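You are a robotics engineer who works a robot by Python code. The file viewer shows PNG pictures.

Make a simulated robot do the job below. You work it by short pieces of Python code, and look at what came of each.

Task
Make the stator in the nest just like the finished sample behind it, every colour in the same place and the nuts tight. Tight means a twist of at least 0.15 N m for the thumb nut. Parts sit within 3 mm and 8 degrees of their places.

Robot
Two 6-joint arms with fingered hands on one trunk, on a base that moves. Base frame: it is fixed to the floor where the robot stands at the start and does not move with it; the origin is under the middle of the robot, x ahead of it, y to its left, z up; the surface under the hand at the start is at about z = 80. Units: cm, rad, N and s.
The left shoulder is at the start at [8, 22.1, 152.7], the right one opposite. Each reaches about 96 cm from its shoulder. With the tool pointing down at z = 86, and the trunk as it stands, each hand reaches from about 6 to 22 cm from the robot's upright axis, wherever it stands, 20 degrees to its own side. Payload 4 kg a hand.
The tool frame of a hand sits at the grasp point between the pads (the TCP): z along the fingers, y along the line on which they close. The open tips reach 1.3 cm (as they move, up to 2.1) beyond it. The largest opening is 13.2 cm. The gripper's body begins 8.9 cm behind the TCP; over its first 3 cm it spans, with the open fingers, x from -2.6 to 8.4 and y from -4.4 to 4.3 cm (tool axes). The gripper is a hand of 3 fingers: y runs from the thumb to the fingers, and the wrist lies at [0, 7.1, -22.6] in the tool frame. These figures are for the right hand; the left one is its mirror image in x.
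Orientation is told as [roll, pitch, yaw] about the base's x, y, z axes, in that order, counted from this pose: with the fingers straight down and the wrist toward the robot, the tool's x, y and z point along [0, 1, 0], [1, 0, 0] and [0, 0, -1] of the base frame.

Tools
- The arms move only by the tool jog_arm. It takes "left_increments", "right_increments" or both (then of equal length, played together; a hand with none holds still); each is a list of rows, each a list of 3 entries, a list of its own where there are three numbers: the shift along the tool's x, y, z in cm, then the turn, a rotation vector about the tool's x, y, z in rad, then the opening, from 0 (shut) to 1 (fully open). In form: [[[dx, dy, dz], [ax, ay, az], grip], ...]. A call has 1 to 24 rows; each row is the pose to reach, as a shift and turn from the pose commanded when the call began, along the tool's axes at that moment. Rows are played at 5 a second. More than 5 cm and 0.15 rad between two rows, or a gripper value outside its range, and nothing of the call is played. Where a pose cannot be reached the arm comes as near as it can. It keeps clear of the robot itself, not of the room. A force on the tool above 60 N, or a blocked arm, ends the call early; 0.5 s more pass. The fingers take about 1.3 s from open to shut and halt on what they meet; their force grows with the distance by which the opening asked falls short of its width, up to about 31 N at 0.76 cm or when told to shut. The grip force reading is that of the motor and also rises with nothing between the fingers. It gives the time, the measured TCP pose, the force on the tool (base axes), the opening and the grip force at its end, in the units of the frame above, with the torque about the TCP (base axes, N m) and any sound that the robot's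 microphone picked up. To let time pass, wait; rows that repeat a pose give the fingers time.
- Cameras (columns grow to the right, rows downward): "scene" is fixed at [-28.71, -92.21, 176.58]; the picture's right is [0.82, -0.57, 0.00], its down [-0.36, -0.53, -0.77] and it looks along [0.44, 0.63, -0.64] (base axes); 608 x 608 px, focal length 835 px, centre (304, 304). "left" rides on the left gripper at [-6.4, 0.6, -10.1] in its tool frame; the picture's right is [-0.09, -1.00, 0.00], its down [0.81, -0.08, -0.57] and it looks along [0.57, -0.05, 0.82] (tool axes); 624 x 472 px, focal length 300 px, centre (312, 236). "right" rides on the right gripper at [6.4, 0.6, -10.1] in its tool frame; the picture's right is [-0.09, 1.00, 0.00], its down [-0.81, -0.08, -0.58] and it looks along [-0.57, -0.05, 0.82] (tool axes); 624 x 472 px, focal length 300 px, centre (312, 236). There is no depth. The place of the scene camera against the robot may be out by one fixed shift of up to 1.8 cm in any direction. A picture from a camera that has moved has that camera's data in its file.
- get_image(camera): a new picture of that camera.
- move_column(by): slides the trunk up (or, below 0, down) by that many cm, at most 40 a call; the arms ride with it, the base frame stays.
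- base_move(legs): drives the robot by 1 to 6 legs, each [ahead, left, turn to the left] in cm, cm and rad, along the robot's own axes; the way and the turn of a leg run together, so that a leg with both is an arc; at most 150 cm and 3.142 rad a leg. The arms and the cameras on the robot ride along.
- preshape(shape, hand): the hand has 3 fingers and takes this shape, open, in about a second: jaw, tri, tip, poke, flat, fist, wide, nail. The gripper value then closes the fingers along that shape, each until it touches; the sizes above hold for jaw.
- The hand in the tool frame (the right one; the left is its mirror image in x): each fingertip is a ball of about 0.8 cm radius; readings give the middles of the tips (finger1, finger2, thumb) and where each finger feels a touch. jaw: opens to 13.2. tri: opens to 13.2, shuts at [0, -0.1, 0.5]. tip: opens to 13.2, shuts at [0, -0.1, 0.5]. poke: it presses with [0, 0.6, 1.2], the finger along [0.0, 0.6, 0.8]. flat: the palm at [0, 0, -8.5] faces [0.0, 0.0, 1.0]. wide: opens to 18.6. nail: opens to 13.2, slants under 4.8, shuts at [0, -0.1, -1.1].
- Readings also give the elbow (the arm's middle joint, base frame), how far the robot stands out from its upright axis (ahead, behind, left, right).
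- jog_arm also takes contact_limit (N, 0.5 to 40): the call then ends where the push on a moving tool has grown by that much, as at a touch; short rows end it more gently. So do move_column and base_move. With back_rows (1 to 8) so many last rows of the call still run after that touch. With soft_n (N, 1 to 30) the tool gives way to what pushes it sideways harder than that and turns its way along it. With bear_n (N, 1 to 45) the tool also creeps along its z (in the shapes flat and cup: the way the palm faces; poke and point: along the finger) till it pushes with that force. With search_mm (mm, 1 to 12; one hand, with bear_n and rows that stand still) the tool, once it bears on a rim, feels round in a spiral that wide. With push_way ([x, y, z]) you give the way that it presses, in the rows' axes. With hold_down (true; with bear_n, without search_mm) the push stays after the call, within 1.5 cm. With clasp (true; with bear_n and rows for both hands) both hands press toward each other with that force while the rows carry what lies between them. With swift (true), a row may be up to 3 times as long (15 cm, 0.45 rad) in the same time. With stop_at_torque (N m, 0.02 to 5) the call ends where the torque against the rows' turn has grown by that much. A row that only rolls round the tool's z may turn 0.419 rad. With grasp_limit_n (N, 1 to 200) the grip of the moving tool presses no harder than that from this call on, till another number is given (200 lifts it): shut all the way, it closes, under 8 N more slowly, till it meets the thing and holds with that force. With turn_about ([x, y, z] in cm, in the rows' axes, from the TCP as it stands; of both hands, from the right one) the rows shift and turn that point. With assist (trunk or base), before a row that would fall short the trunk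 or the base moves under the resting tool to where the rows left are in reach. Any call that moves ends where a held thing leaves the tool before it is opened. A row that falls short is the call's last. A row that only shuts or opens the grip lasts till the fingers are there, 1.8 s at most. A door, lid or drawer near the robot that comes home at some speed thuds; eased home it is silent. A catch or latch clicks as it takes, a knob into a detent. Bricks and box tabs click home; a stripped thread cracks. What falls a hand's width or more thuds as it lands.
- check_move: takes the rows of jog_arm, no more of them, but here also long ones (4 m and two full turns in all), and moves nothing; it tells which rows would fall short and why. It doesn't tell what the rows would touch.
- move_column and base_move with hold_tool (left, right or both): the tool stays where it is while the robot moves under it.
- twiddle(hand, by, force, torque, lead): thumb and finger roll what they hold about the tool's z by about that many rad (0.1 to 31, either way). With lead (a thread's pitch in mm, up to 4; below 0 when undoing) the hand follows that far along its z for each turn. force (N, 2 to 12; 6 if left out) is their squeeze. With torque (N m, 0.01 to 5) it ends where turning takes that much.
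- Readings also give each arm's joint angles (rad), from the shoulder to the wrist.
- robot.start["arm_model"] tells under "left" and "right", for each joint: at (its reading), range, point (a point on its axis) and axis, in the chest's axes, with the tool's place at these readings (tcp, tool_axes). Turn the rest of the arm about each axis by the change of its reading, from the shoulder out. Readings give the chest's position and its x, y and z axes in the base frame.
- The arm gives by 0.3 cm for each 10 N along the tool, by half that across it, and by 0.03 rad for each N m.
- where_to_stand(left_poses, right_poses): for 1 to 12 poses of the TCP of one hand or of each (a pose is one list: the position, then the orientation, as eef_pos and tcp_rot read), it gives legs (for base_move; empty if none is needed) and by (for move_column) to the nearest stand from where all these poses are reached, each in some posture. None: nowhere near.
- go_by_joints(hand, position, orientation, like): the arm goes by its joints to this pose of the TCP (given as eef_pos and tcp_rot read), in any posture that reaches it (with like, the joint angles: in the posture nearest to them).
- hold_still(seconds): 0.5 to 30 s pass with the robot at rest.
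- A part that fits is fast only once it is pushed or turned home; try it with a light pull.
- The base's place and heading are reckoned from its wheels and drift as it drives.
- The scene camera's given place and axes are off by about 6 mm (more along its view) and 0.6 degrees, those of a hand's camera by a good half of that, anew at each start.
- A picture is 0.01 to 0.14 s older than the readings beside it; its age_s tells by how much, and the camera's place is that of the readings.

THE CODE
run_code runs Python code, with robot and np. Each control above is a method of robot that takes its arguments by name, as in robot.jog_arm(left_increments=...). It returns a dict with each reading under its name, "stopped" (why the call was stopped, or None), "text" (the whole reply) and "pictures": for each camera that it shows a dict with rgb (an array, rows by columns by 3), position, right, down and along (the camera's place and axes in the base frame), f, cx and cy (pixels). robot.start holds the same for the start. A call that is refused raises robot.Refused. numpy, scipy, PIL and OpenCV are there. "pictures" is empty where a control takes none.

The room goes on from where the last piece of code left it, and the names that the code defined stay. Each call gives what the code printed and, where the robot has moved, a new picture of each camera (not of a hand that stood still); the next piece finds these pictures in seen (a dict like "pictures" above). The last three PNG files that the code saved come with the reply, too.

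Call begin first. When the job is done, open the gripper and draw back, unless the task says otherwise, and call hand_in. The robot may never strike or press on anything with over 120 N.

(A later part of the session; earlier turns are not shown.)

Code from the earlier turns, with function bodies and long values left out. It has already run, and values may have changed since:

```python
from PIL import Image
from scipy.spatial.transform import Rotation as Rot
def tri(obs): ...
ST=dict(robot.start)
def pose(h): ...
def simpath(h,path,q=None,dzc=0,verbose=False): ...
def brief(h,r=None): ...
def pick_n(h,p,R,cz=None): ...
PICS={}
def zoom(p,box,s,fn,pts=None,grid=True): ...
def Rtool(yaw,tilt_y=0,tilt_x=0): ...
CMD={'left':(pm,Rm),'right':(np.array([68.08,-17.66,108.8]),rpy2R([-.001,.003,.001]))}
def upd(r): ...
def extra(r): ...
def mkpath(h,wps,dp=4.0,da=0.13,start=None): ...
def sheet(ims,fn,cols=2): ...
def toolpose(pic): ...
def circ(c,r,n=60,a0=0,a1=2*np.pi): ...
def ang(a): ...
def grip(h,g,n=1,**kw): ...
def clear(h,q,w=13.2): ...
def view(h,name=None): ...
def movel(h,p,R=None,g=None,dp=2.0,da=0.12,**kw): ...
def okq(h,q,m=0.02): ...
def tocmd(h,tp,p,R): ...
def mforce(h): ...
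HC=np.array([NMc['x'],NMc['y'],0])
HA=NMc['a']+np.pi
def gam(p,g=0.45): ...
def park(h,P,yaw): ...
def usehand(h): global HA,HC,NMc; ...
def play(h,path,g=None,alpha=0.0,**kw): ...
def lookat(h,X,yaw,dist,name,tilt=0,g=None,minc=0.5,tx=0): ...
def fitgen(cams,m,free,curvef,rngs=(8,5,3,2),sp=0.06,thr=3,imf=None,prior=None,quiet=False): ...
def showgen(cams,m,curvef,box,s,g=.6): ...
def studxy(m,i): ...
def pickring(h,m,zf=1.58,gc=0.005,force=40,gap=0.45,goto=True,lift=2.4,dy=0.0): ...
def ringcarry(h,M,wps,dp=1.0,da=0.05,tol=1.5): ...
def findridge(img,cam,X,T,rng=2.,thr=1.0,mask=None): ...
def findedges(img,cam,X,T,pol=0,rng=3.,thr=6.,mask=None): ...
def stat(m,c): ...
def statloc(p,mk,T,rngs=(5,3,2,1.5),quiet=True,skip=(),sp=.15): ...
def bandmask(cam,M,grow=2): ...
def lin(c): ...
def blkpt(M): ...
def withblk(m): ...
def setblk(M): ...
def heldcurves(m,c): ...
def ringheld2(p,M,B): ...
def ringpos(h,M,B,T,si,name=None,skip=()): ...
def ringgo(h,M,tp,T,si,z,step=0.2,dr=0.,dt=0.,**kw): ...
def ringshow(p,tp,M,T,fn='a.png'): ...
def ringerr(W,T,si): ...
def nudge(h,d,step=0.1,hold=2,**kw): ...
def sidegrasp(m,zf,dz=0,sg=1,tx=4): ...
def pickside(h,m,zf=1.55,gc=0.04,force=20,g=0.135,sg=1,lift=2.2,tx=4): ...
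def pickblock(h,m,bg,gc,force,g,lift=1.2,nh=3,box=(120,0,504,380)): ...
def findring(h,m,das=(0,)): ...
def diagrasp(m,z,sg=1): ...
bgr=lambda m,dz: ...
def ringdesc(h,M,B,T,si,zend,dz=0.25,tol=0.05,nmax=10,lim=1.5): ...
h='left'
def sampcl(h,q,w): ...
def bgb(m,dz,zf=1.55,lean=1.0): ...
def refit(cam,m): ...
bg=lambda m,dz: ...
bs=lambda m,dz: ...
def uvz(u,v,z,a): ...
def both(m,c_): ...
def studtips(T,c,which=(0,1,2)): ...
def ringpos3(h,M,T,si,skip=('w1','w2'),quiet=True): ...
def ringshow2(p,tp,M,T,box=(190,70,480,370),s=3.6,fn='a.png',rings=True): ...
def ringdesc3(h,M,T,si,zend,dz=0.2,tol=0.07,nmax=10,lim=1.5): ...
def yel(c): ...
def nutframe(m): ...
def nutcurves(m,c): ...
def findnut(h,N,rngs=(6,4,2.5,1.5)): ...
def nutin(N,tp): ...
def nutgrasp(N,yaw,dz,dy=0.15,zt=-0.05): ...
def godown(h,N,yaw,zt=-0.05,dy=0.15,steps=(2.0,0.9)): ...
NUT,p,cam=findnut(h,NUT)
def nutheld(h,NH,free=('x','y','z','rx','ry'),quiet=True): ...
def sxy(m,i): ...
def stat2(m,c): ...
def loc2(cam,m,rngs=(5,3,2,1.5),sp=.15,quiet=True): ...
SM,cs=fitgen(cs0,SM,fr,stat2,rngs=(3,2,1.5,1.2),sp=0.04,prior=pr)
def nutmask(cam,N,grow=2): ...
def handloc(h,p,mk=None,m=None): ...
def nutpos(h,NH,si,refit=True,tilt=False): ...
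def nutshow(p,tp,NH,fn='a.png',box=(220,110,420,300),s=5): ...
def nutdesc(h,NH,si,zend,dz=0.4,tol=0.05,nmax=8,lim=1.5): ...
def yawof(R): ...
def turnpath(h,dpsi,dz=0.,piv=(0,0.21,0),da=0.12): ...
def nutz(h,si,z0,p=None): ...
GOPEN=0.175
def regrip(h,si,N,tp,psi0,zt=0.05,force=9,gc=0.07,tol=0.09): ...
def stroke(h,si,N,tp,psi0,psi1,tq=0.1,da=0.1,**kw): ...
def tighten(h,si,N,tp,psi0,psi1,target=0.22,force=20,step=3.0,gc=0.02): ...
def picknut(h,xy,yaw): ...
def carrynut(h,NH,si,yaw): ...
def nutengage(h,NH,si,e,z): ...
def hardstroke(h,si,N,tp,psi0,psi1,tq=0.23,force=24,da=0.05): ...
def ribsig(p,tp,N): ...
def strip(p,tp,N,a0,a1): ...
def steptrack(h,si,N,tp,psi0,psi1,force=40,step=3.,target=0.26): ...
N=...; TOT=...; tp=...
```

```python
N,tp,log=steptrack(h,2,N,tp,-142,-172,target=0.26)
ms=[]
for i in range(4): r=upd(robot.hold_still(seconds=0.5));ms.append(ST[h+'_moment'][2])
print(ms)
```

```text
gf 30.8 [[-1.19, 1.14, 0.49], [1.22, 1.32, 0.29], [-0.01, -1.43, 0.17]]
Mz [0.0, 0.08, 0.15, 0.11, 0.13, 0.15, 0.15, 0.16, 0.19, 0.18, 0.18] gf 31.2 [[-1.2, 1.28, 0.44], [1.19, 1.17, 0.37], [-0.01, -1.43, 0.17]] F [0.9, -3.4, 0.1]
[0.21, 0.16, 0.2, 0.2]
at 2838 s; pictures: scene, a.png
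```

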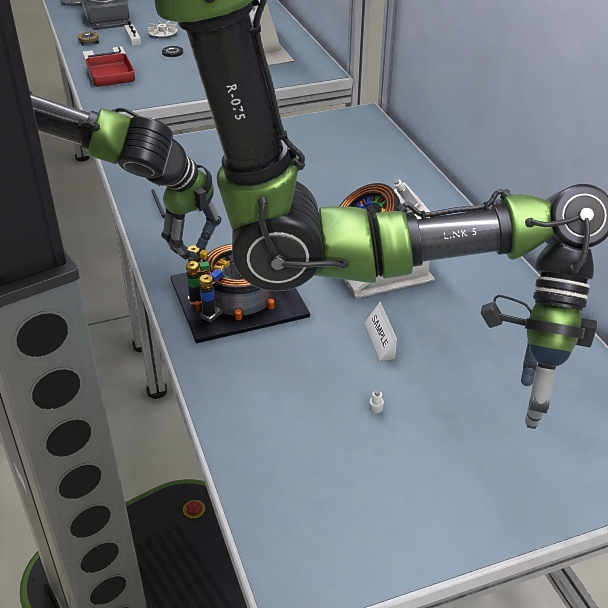

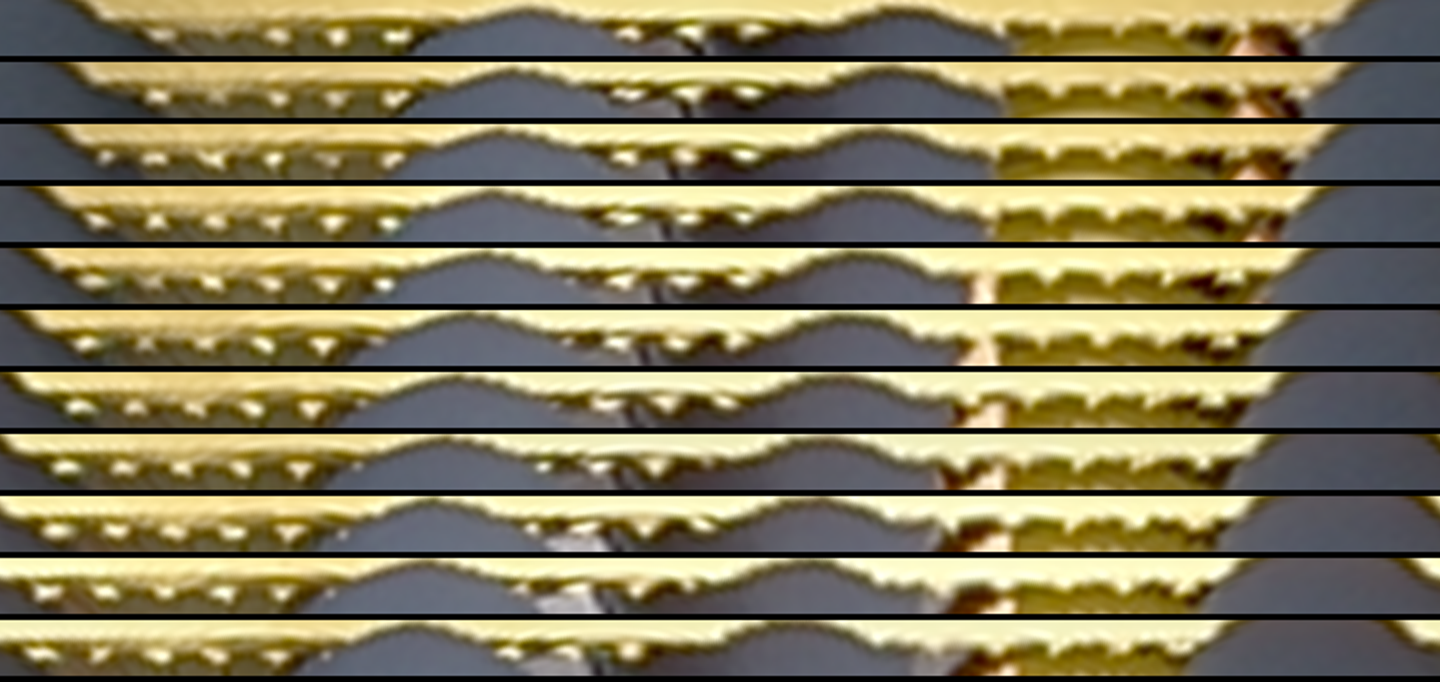

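```python
N,tp,log=steptrack(h,2,N,tp,-142,-172,target=0.255)
ms=[]
for i in range(4): r=upd(robot.hold_still(seconds=0.5));ms.append(ST[h+'_moment'][2])
print(ms)
```

```text
gf 31.1 [[-1.24, 0.97, 0.37], [1.16, 1.43, 0.36], [0.05, -1.51, 0.22]]
Mz [-0.02, 0.03, 0.15, 0.17, 0.18, 0.18, 0.18, 0.22, 0.21, 0.19, 0.16] gf 31.0 [[-1.22, 0.95, 0.41], [1.18, 1.25, 0.36], [0.05, -1.51, 0.22]] F [1.0, 1.3, -3.6]
[0.16, 0.16, 0.18, 0.18]
at 2853 s; pictures: scene, a.png
```

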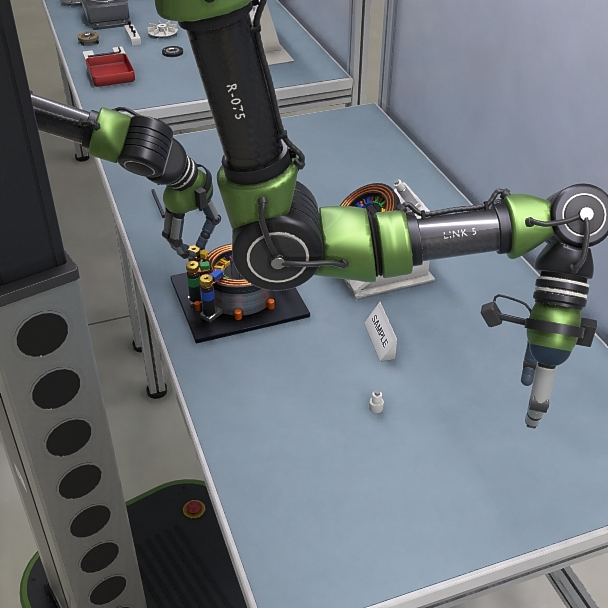

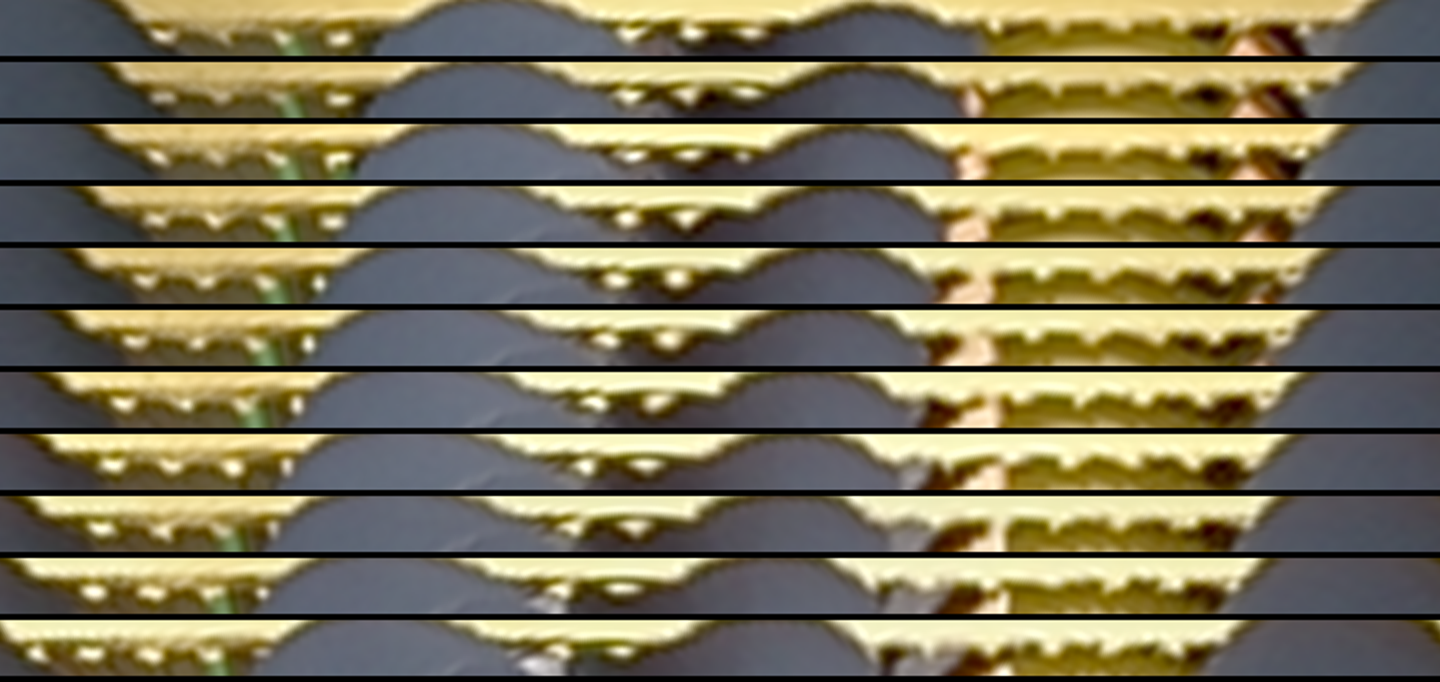

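```python
N,tp,log=steptrack(h,2,N,tp,-142,-172,target=0.255)
ms=[]
for i in range(3): r=upd(robot.hold_still(seconds=0.5));ms.append(ST[h+'_moment'][2])
print(ms,extra(r));Image.open('a.png').save('b.png')
def gonut(h,si,psi):
    grip(h,GOPEN,n=2);r=movel(h,np.r_[CMD[h][0][:2],92.3],dp=0.5,contact_limit=4)
    S=sxy(SM,si);N=dict(NUT,x=S[0],y=S[1],z=89.69,rx=0.,ry=0.);P,R=nutgrasp(N,psi,2.4,0.21,0)
    path=mkpath(h,[(P,R)],1.0,0.1);assert simpath(h,path)[0];play(h,path+[path[-1]],alpha=0.3)
    for dz in(1.2,0.5,0):
        N,tp,p=nutz(h,si,89.69);pc,Rc=tocmd(h,tp,*nutgrasp(N,psi,dz,0.21,0));r=movel(h,pc,Rc,dp=0.25,contact_limit=3);assert not r['stopped']
    N,tp,p=nutz(h,si,N['z']);print(N['z'],nutin(N,tp).round(2));return N,tp
SM['nuts']=(0,1,2)
N,tp=gonut(h,0,-110)
N,tp,log=steptrack(h,0,N,tp,-109,-139,target=0.255)
ms=[]
for i in range(3): r=upd(robot.hold_still(seconds=0.5));ms.append(ST[h+'_moment'][2])
print(ms)
```

```text
gf 24.5 [[-1.22, 1.22, 0.34], [1.19, 1.25, 0.46], [-0.01, -1.5, 0.18]]
Mz [0.02, 0.03, 0.04, 0.07, 0.13, 0.08, 0.05, 0.12, 0.15, 0.09, 0.1] gf 30.8 [[-1.29, 1.46, 0.5], [1.18, 0.63, 0.35], [0.03, -1.38, 0.25]] F [0.1, -4.5, -0.2]
[0.16, 0.16, 0.12] []
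89.61053472355795 [0.03 0.17 0.17]
gf 21.7 [[-1.24, 1.37, 0.55], [1.22, 1.29, 0.42], [0.04, -1.43, 0.33]]
Mz [0.05, 0.11, 0.09, 0.15, 0.16, 0.16, 0.21, 0.2, 0.17, 0.12, 0.15] gf 31.4 [[-1.2, 1.34, 0.52], [1.19, 0.95, 0.29], [0.04, -1.43, 0.33]] F [1.6, 1.2, 0.7]
[0.15, 0.11, 0.14]
at 2892 s; pictures: scene, left, b.png, a.png
```

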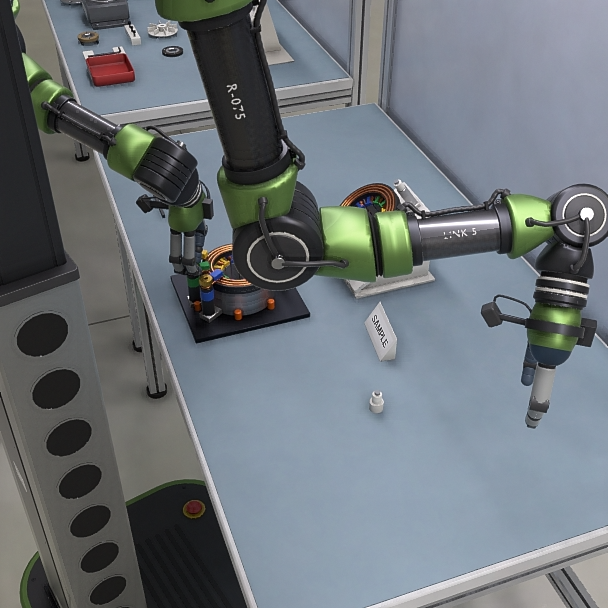

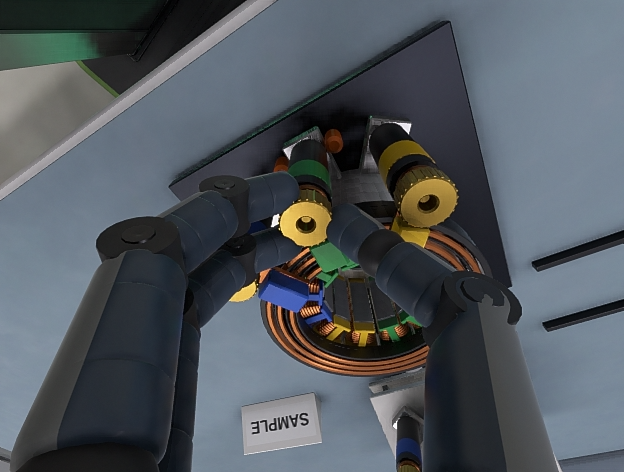

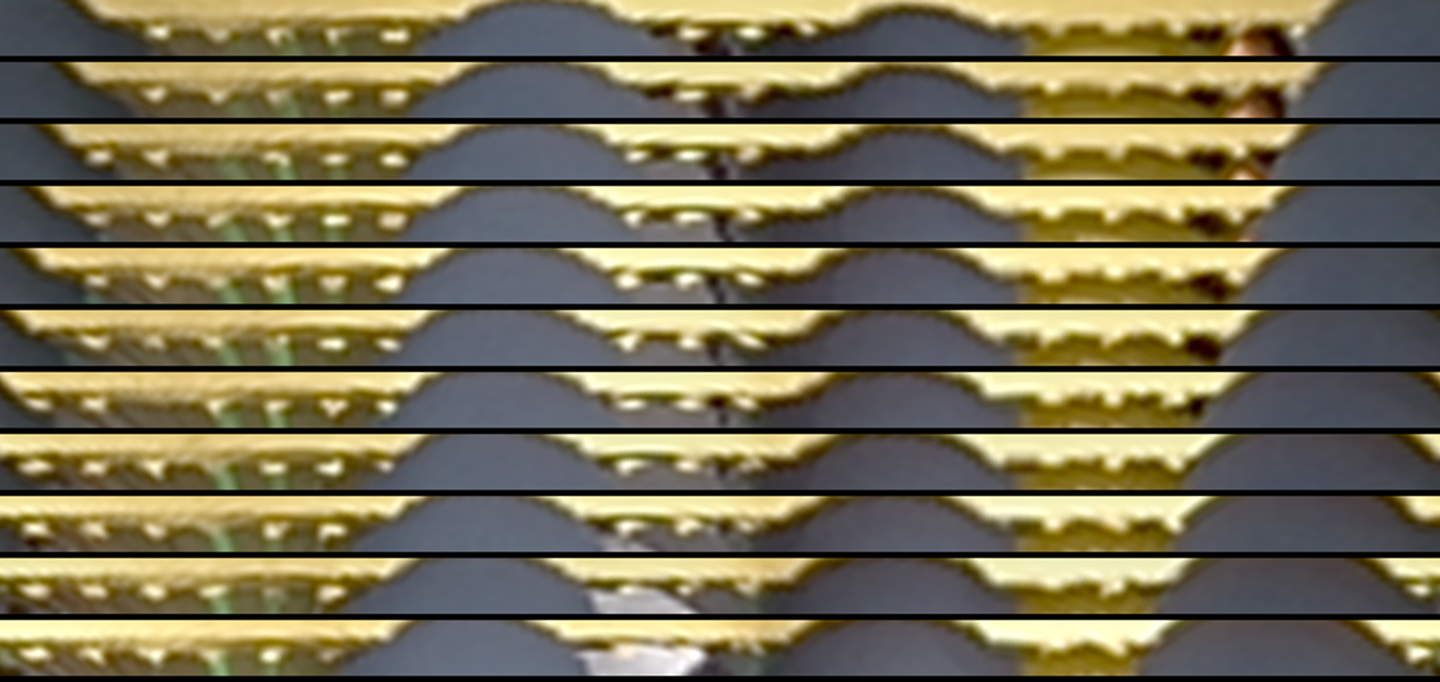

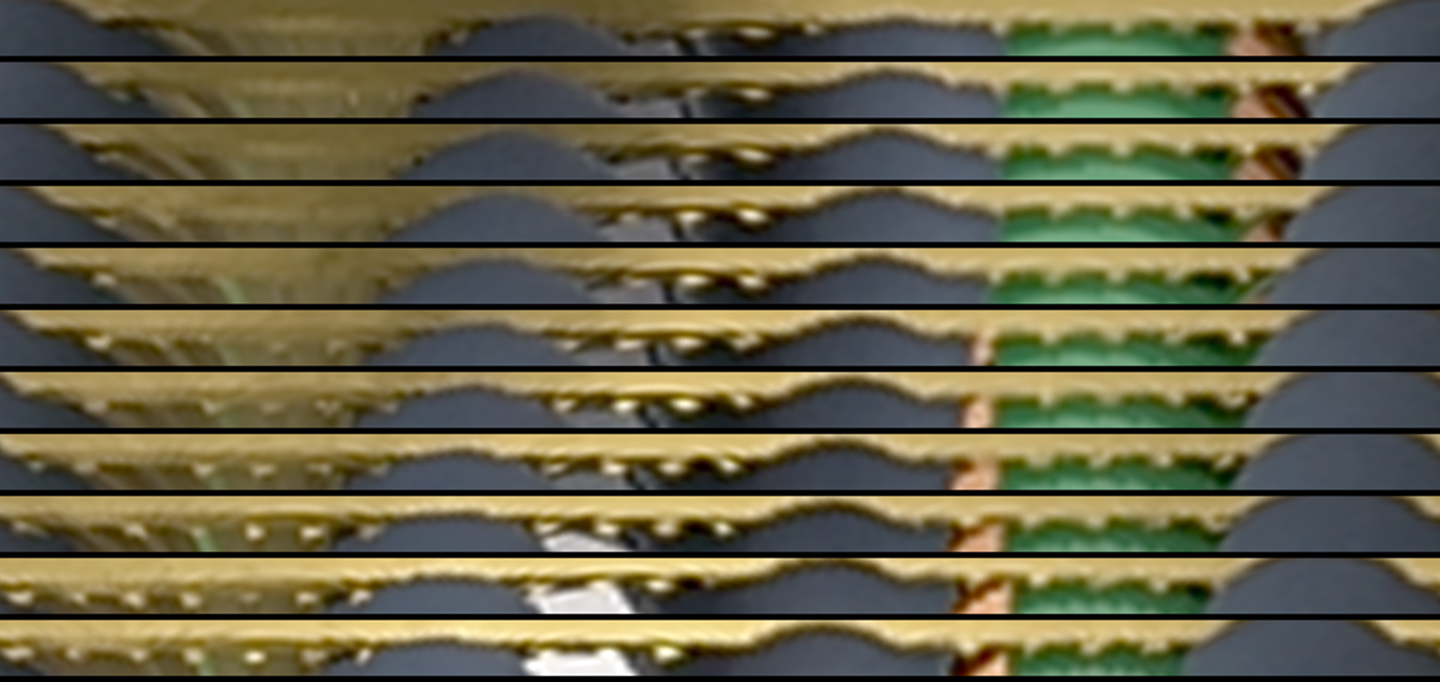

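```python
grip(h,GOPEN,n=2);r=movel(h,np.r_[CMD[h][0][:2],95.],dp=0.6,contact_limit=4)
grip(h,0.9);p,cam=view(h,'nutsdone');im0=zoom(gam(p,.7),(170,70,480,350),2.6,None)
park('left',(36,68,100),-80);brief('left')
h='right';usehand('right')
PL=np.array([32,-24.3,82.]);pcams=[]
for k,(yaw,tilt,d) in enumerate(((30,0,21),(-70,0,21))):
    p,c=lookat(h,PL,yaw,d,'pl%d'%k,tilt=tilt,g=0.6);pcams.append(c);print(pose(h)[0],c['position'])
sheet([im0]+[zoom(gam(c,.9),(262,176,362,296),6,None) for c in pcams],'a.png',cols=3)
```

```text
left t 2903.5 pos [36.02, 68.01, 100.08] rpy [  0.2   0.1 -80. ] F [0.1, 0.4, -0.1] M [0.04, 0.03, -0.04] w 12.0 gf 0.1 stop None
[ 29.66 -18.98  89.27] [ 25.65  -13.082  99.204]
[ 37.52 -22.55  88.96] [ 44.168 -20.873  99.292]
at 2910 s; pictures: scene, right, left
```

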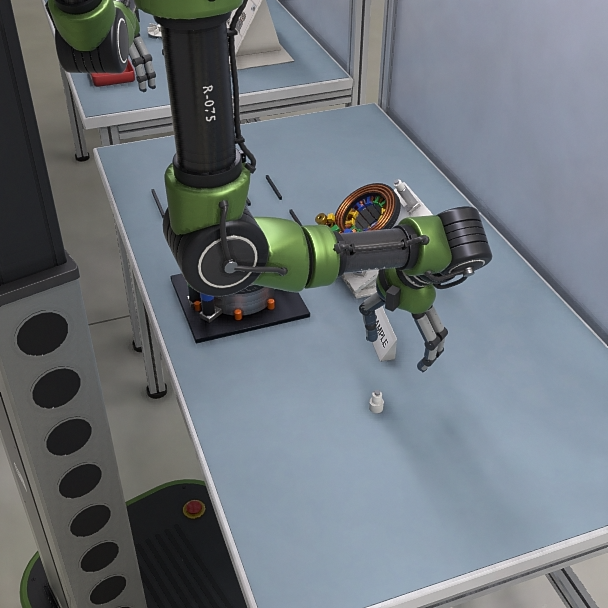

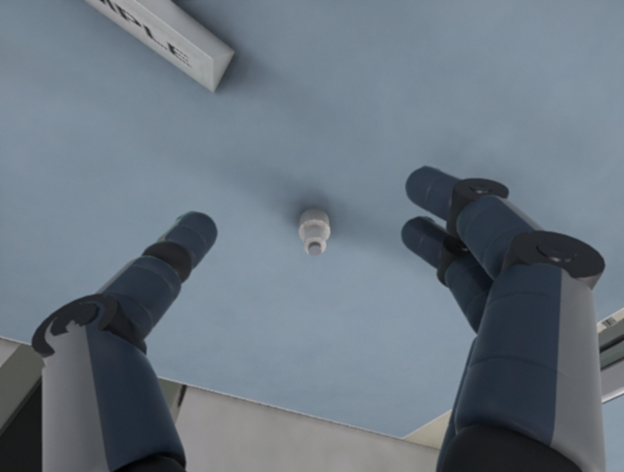

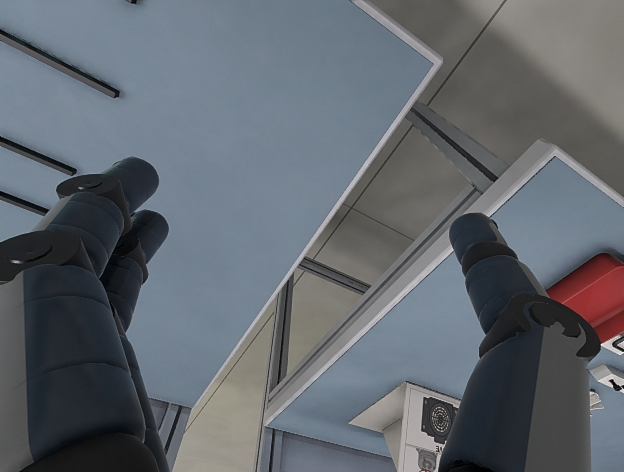

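```python
im0.save('b.png')
sheet([zoom(gam(c,.9),(272,186,352,276),8,None) for c in pcams],'a.png',cols=2)
```

```text
at 2910 s; pictures: b.png, a.png
```

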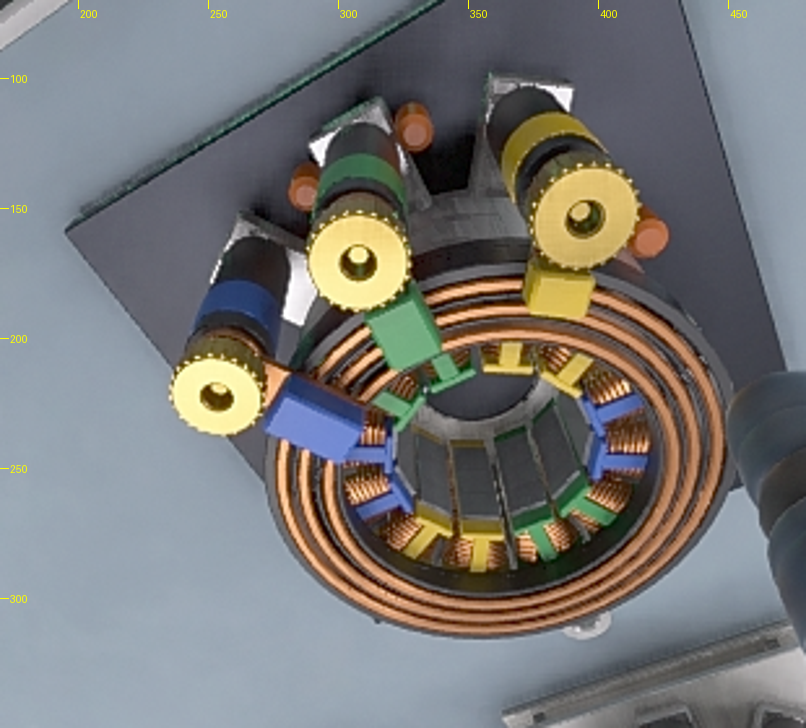

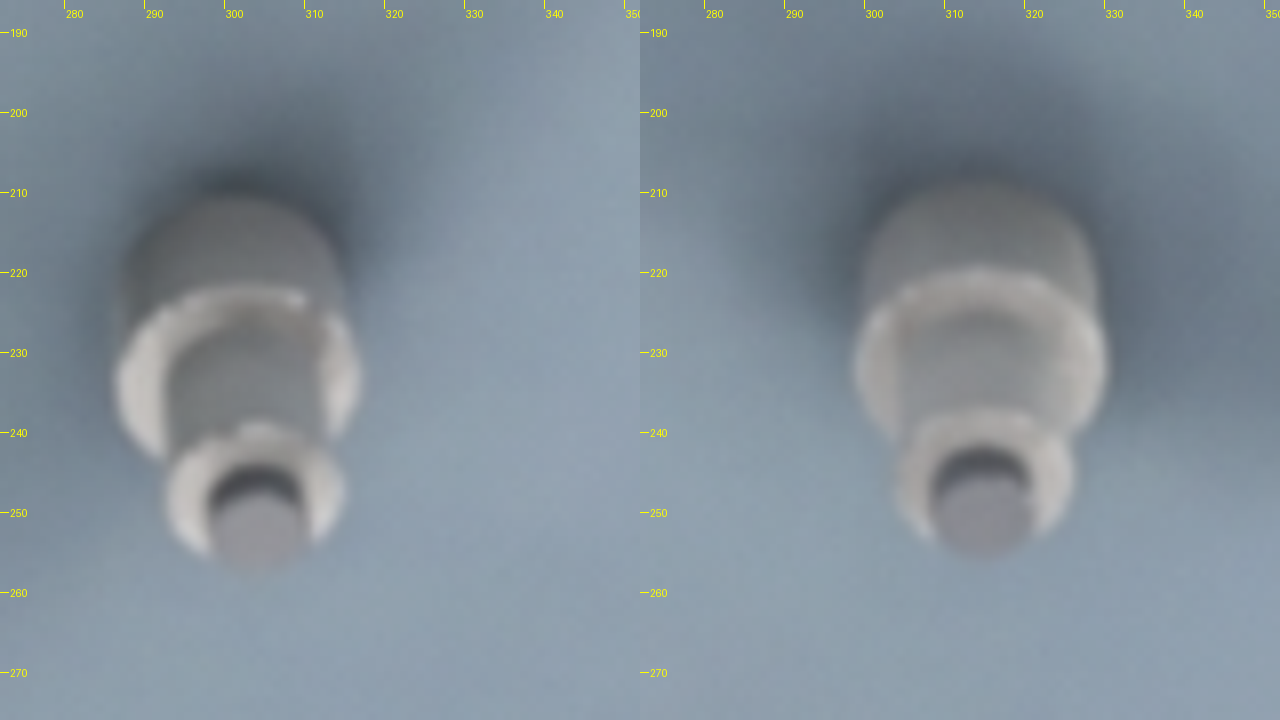

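```python
X,e_=tri([(pcams[0],304.3,252.5),(pcams[1],315,250.5)]);print(X,e_)
def plugcurves(m,c,base=True):
    P,R=np.array([m['x'],m['y'],m['z']]),Rot.from_rotvec([m.get('rx',0),m.get('ry',0),0]).as_matrix();o=R.T@(c['position']-P);cv={}
    def add(k,X,T,vis): cv[k]=(X@R.T+P,T@R.T,None,vis)
    def hid(X,r,z0,z1):
        hit=np.zeros(len(X),bool);d=o-X
        for zz in np.linspace(z0,z1,8):
            Y=X+d*((zz-X[:,2])/d[:,2])[:,None];hit|=(zz>X[:,2]+.02)&(np.hypot(Y[:,0],Y[:,1])<r+.06)
        return hit
    def C_(r,z,n):
        X,T=circ((0,0,z),r,n);N=np.c_[T[:,1],-T[:,0],T[:,2]];d=o-X;d/=np.linalg.norm(d,axis=1)[:,None];return X,T,(d*N).sum(1)
    X,T,f=C_(m['r3'],m['h3'],14);add('cap',X,T,np.ones(14,bool))
    X,T,f=C_(m['r3'],0,14);add('capb',X,T,f>.15)
    X,T,f=C_(m['r2'],0,28);add('top',X,T,(f<.15)&~hid(X,m['r3'],0,m['h3']))
    if base:
        X,T,f=C_(m['r2'],-m['h2'],20);add('bodyb',X,T,f>.2)
        X,T,f=C_(m['r1'],-m['h2'],32);add('ht',X,T,~hid(X,m['r2'],-m['h2'],0))
        X,T,f=C_(m['r1'],80.05-m['z'],28);add('hb',X,T,f>.15)
    return cv
PM=dict(x=X[0],y=X[1],z=X[2]-.4,r3=.42,h3=.4,r2=.72,h2=1.8,r1=1.05)
PM,cs=fitgen(pcams,PM,['x','y','z','r3','h3','r2','h2','r1'],plugcurves,rngs=(3,2,1.5),sp=0.04)
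sheet(showgen(cs,PM,plugcurves,(272,186,352,276),8,.9),'a.png')
sA=PICS['sA'];zoom(gam(sA,.9),(345,270,405,330),12,'b.png')
```

```text
[ 32.311 -24.301  83.68 ] [0.015 0.015]
{'cap': (26, 0.2), 'capb': (11, 0.1), 'top': (22, 0.15), 'bodyb': (9, 0.49), 'ht': (45, 0.09), 'hb': (21, 0.15)}
{'x': (32.302, 0.032), 'y': (-24.328, 0.032), 'z': (83.209, 0.033), 'r3': (0.429, 0.009), 'h3': (0.419, 0.029), 'r2': (0.732, 0.012), 'h2': (1.713, 0.029), 'r1': (1.12, 0.008)}
at 2910 s; pictures: a.png, b.png
```

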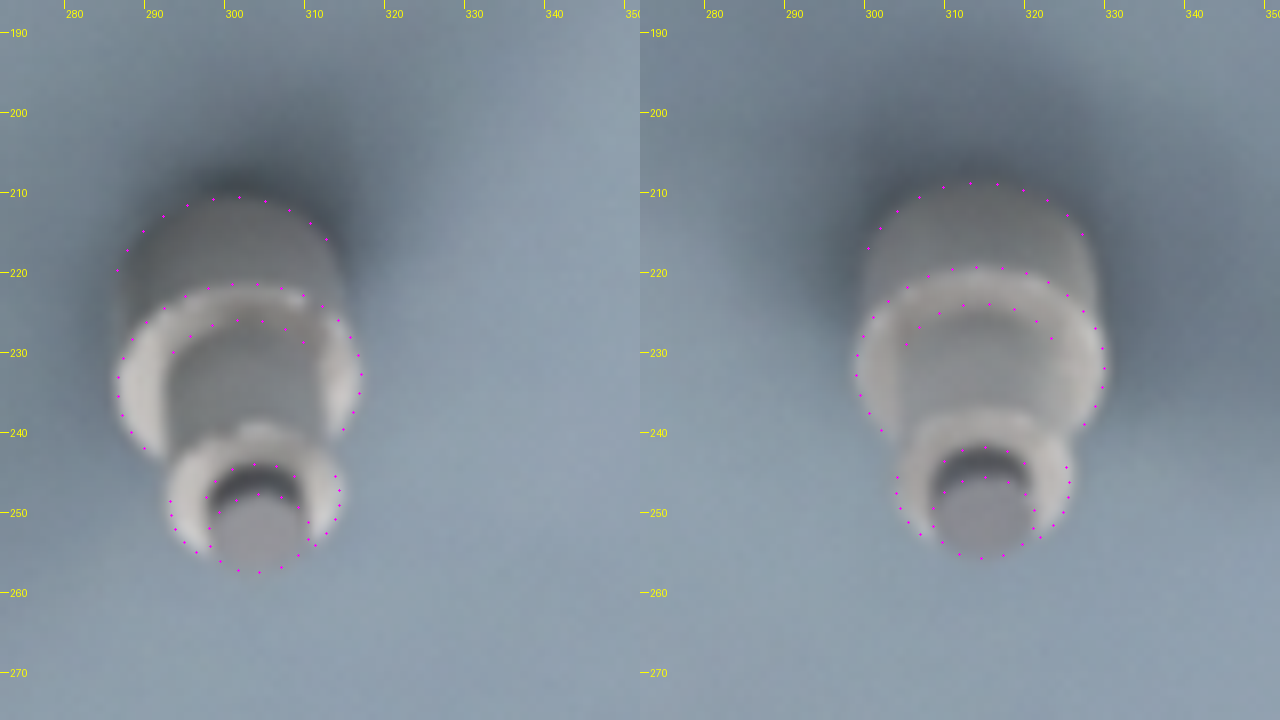

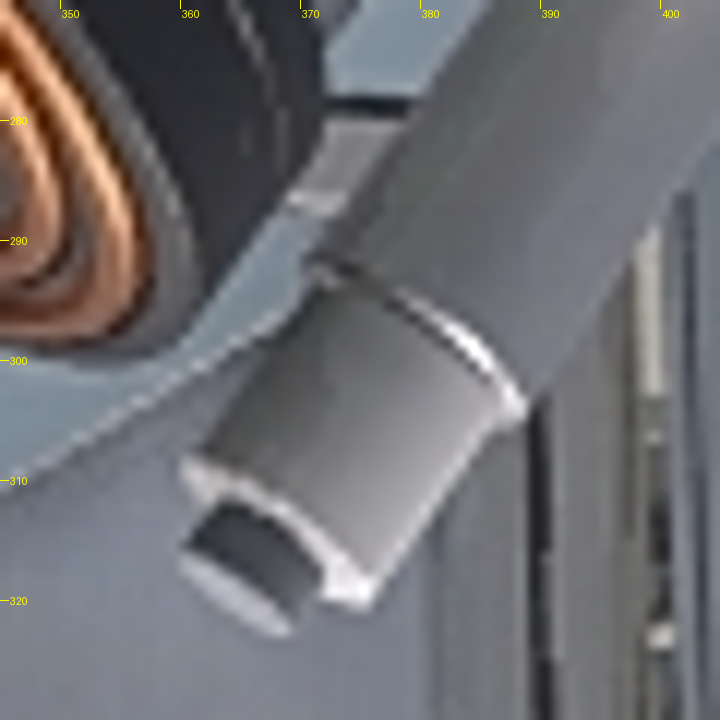

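```python
BOSS=HC+ang(HA+np.pi)*7.8;print(BOSS,[okq(h,pick_n(h,BOSS+[0,0,z],Rtool(-77))) for z in(88.3,91,93)],clear(h,pick_n(h,BOSS+[0,0,88.4],Rtool(-77)),1.5))
def findplug(h,m,free=('x','y'),rngs=(6,4,2.5,1.5)):
    p,cam=view(h);m2,cs=fitgen([cam],m,list(free),plugcurves,rngs=rngs,sp=1e-3,quiet=True);return m2,p,cam
grip(h,0.125)
yaw=-77;P,R=nutgrasp(PM,yaw,4,0.27,0.08);r=movel(h,P,R,dp=1.0,alpha=0.3)
for dz in(2.2,1.1):
    PM,p,cam=findplug(h,PM);pc,Rc=tocmd(h,toolpose(p),*nutgrasp(PM,yaw,dz,0.27,0.08));r=movel(h,pc,Rc,dp=0.5,da=0.03,contact_limit=3);assert not r['stopped']
for it in range(7):
    PM,p,cam=findplug(h,PM);tp=toolpose(p);P,R=nutgrasp(PM,yaw,0,0.27,0.08);d=P-tp[0];print('  plug in tool',nutin(PM,tp).round(2))
    if abs(d@tp[1][:,0])<0.04 and abs(d@tp[1][:,1])<0.08 and abs(d[2])<0.07: break
    r=nudge(h,d*[.65,.65,1 if it==0 else .7],step=0.15,contact_limit=2)
    if r['stopped']: break
print(ST[h+'_fingertips'],r.get(h+'_touch'))
showgen([cam],PM,plugcurves,(240,150,390,280),6,.8)[0].save('a.png')
```

```text
[36.448  9.287  0.   ] [np.True_, np.True_, np.True_] {'table': np.float64(7.000237260409506), 'wall': np.float64(37.38915337519008), 'sample': np.float64(2.8232844506243007), 'nest': np.float64(-2.2997627395904856), 'body': np.float64(12.658456959308698)}
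  plug in tool [-0.04  0.22  1.09]
  plug in tool [0.06 0.22 0.14]
  plug in tool [0.05 0.28 0.08]
  plug in tool [-0.04  0.19  0.06]
[[1.2, 1.62, 0.5], [-1.19, 1.6, 0.55], [0.03, -1.73, 0.32]] None
at 2920 s; pictures: scene, right, a.png
```

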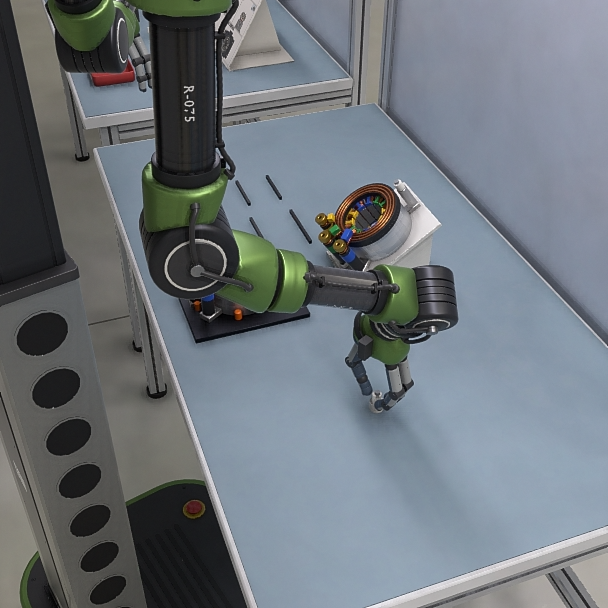

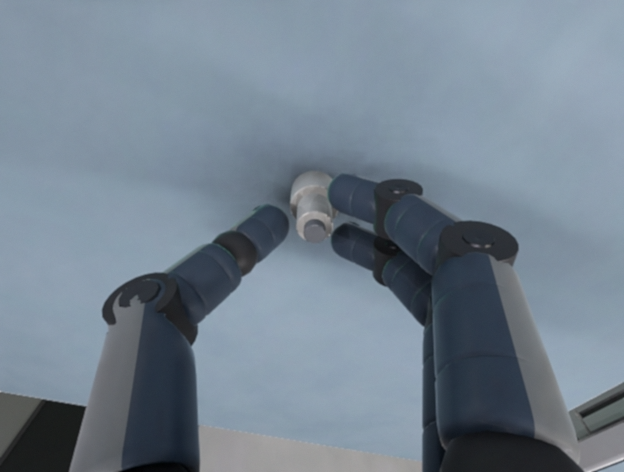

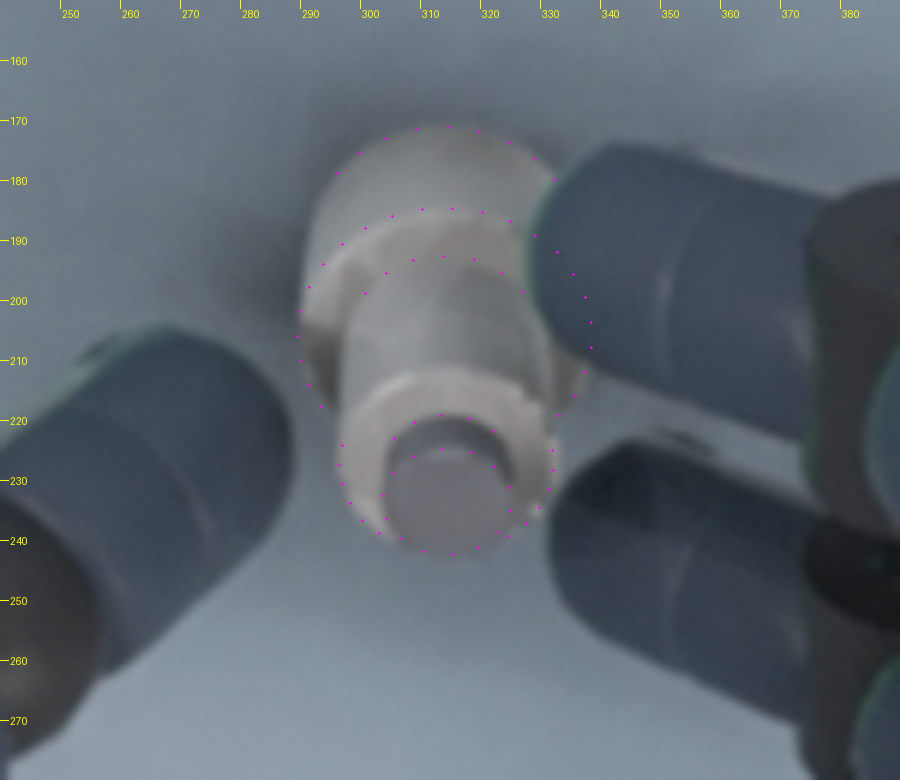

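```python
def pluggrasp(m,yaw,dz=0):
    R=Rtool(yaw,0,-4);return np.array([m['x'],m['y'],m['z']])-R@[0,0.27,-0.02]+[0,0,dz],R
pc,Rc=tocmd(h,toolpose(p),*pluggrasp(PM,yaw));r=movel(h,pc,Rc,dp=0.1,da=0.02,contact_limit=2)
for it in range(6):
    PM,p,cam=findplug(h,PM);tp=toolpose(p);P,R=pluggrasp(PM,yaw);d=P-tp[0];print('  plug in tool',nutin(PM,tp).round(2))
    if abs(d@tp[1][:,0])<0.04 and abs(d@tp[1][:,1])<0.08 and abs(d[2])<0.07: break
    r=nudge(h,d*.65,step=0.15,contact_limit=2)
    if r['stopped']: break
im0=showgen([cam],PM,plugcurves,(250,150,380,270),5,.8)[0]
r=grip(h,0.025,grasp_limit_n=8,n=3);print('w',ST[h+'_grip_width'],'gf',ST[h+'_grip_force'],r.get(h+'_touch'),ST[h+'_fingertips'],ST[h+'_wrist_force'])
PM2,p,cam=findplug(h,PM);print(nutin(PM2,toolpose(p)).round(2));im1=showgen([cam],PM2,plugcurves,(250,150,380,270),5,.8)[0]
r=nudge(h,np.array([0,0,0.45]),step=0.05,contact_limit=5);r=upd(robot.hold_still(seconds=1));print(mforce(h),ST[h+'_grip_force'],r.get(h+'_touch'),ST[h+'_fingertips'])
p,cam=view(h);sheet([im0,im1,showgen([cam],PM2,plugcurves,(250,150,380,270),5,.8)[0]],'a.png',cols=3)
```

```text
plug in tool [-0.04  0.35  0.  ]
  plug in tool [-0.    0.24 -0.01]
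w 0.84 gf 6.9 [[0.72, 0.73, 0.4], [-0.68, 0.81, 0.44], [0.1, -0.46, 0.38]] [[1.2, 1.06, 0.53], [-1.23, 1.1, 0.4], [-0.02, -1.06, 0.29]] [0.2, 0.3, 0.4]
[-0.07  0.35  0.03]
[ 0.23  0.27 -0.12] 6.5 [[0.73, 0.74, 0.44], [-0.58, 0.77, 0.44], [0.12, -0.41, 0.43]] [[1.2, 1.06, 0.53], [-1.23, 1.14, 0.51], [-0.02, -1.06, 0.29]]
at 2927 s; pictures: scene, right, a.png
```

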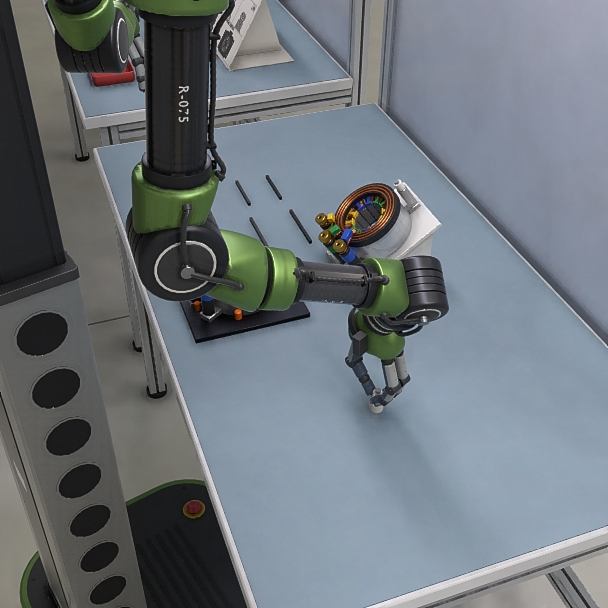

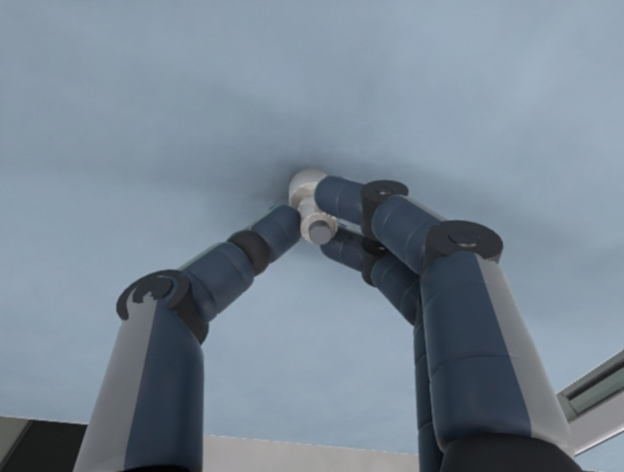

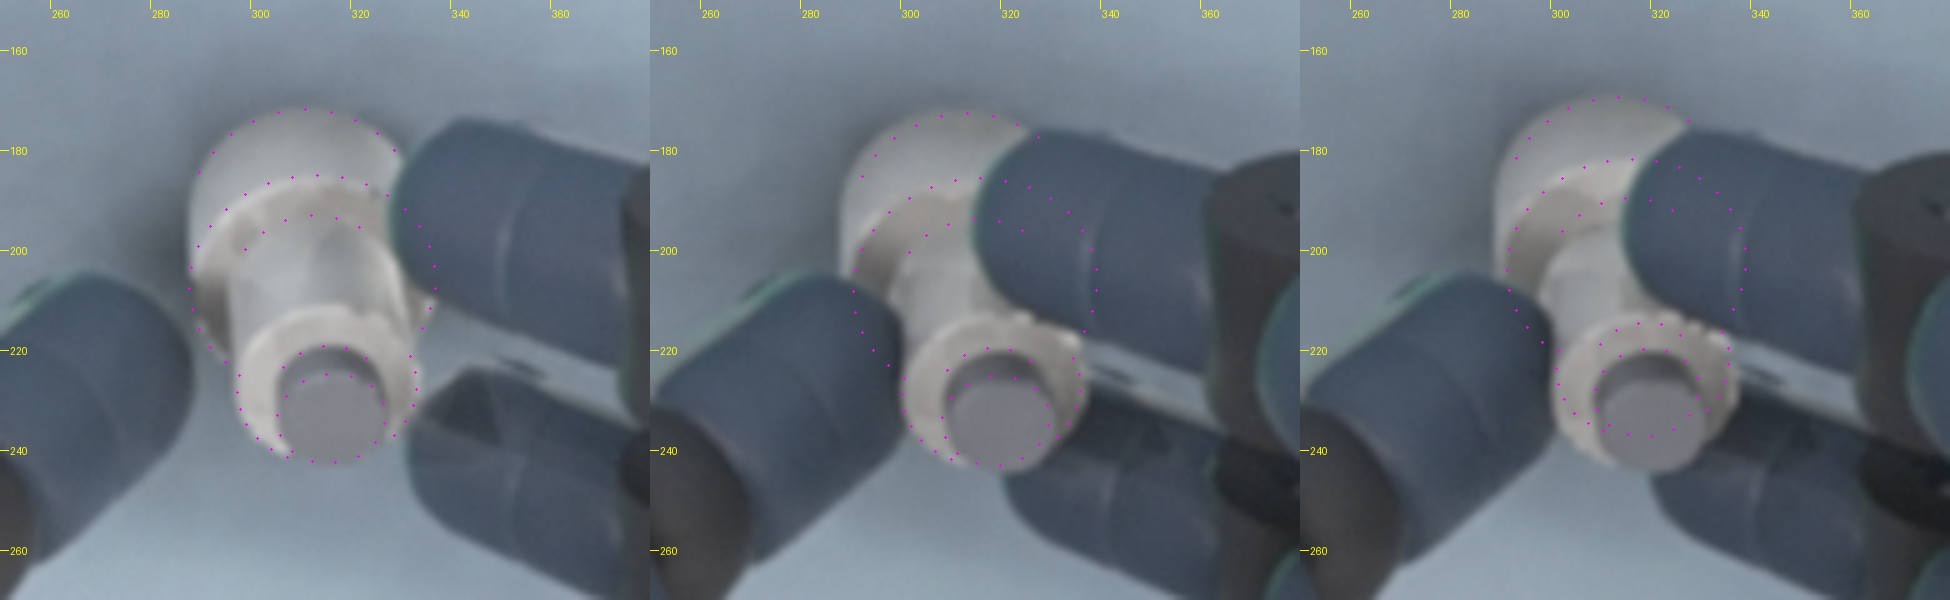

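```python
ims=[]
for dz in(0.7,0.8,1.5):
    r=nudge(h,np.array([0,0,dz]),step=0.1,contact_limit=3);p,cam=view(h);ims.append(zoom(gam(p,.8),(260,140,380,270),5,None));print(ST[h+'_wrist_force'],ST[h+'_grip_force'],r.get(h+'_touch'),ST[h+'_fingertips'])
    if r['stopped']: break
sheet(ims,'a.png',cols=3)
```

```text
[-0.4, 1.2, -0.3] 5.8 [[0.72, 0.64, 0.55], [-0.62, 0.7, 0.35], [0.09, -0.45, 0.43]] [[1.2, 1.06, 0.53], [-1.17, 0.9, 0.42], [-0.02, -1.06, 0.29]]
[-0.3, -0.1, 0.2] 5.8 [[0.71, 0.65, 0.5], [-0.66, 0.72, 0.44], [0.09, -0.48, 0.32]] [[1.19, 0.99, 0.52], [-1.17, 0.9, 0.42], [-0.02, -1.06, 0.29]]
[0.6, 0.6, -0.1] 8.1 [[0.7, 0.76, 0.55], [-0.59, 0.75, 0.44], [0.12, -0.4, 0.43]] [[1.19, 0.99, 0.52], [-1.17, 0.9, 0.42], [-0.01, -1.12, 0.54]]
at 2935 s; pictures: scene, right, a.png
```

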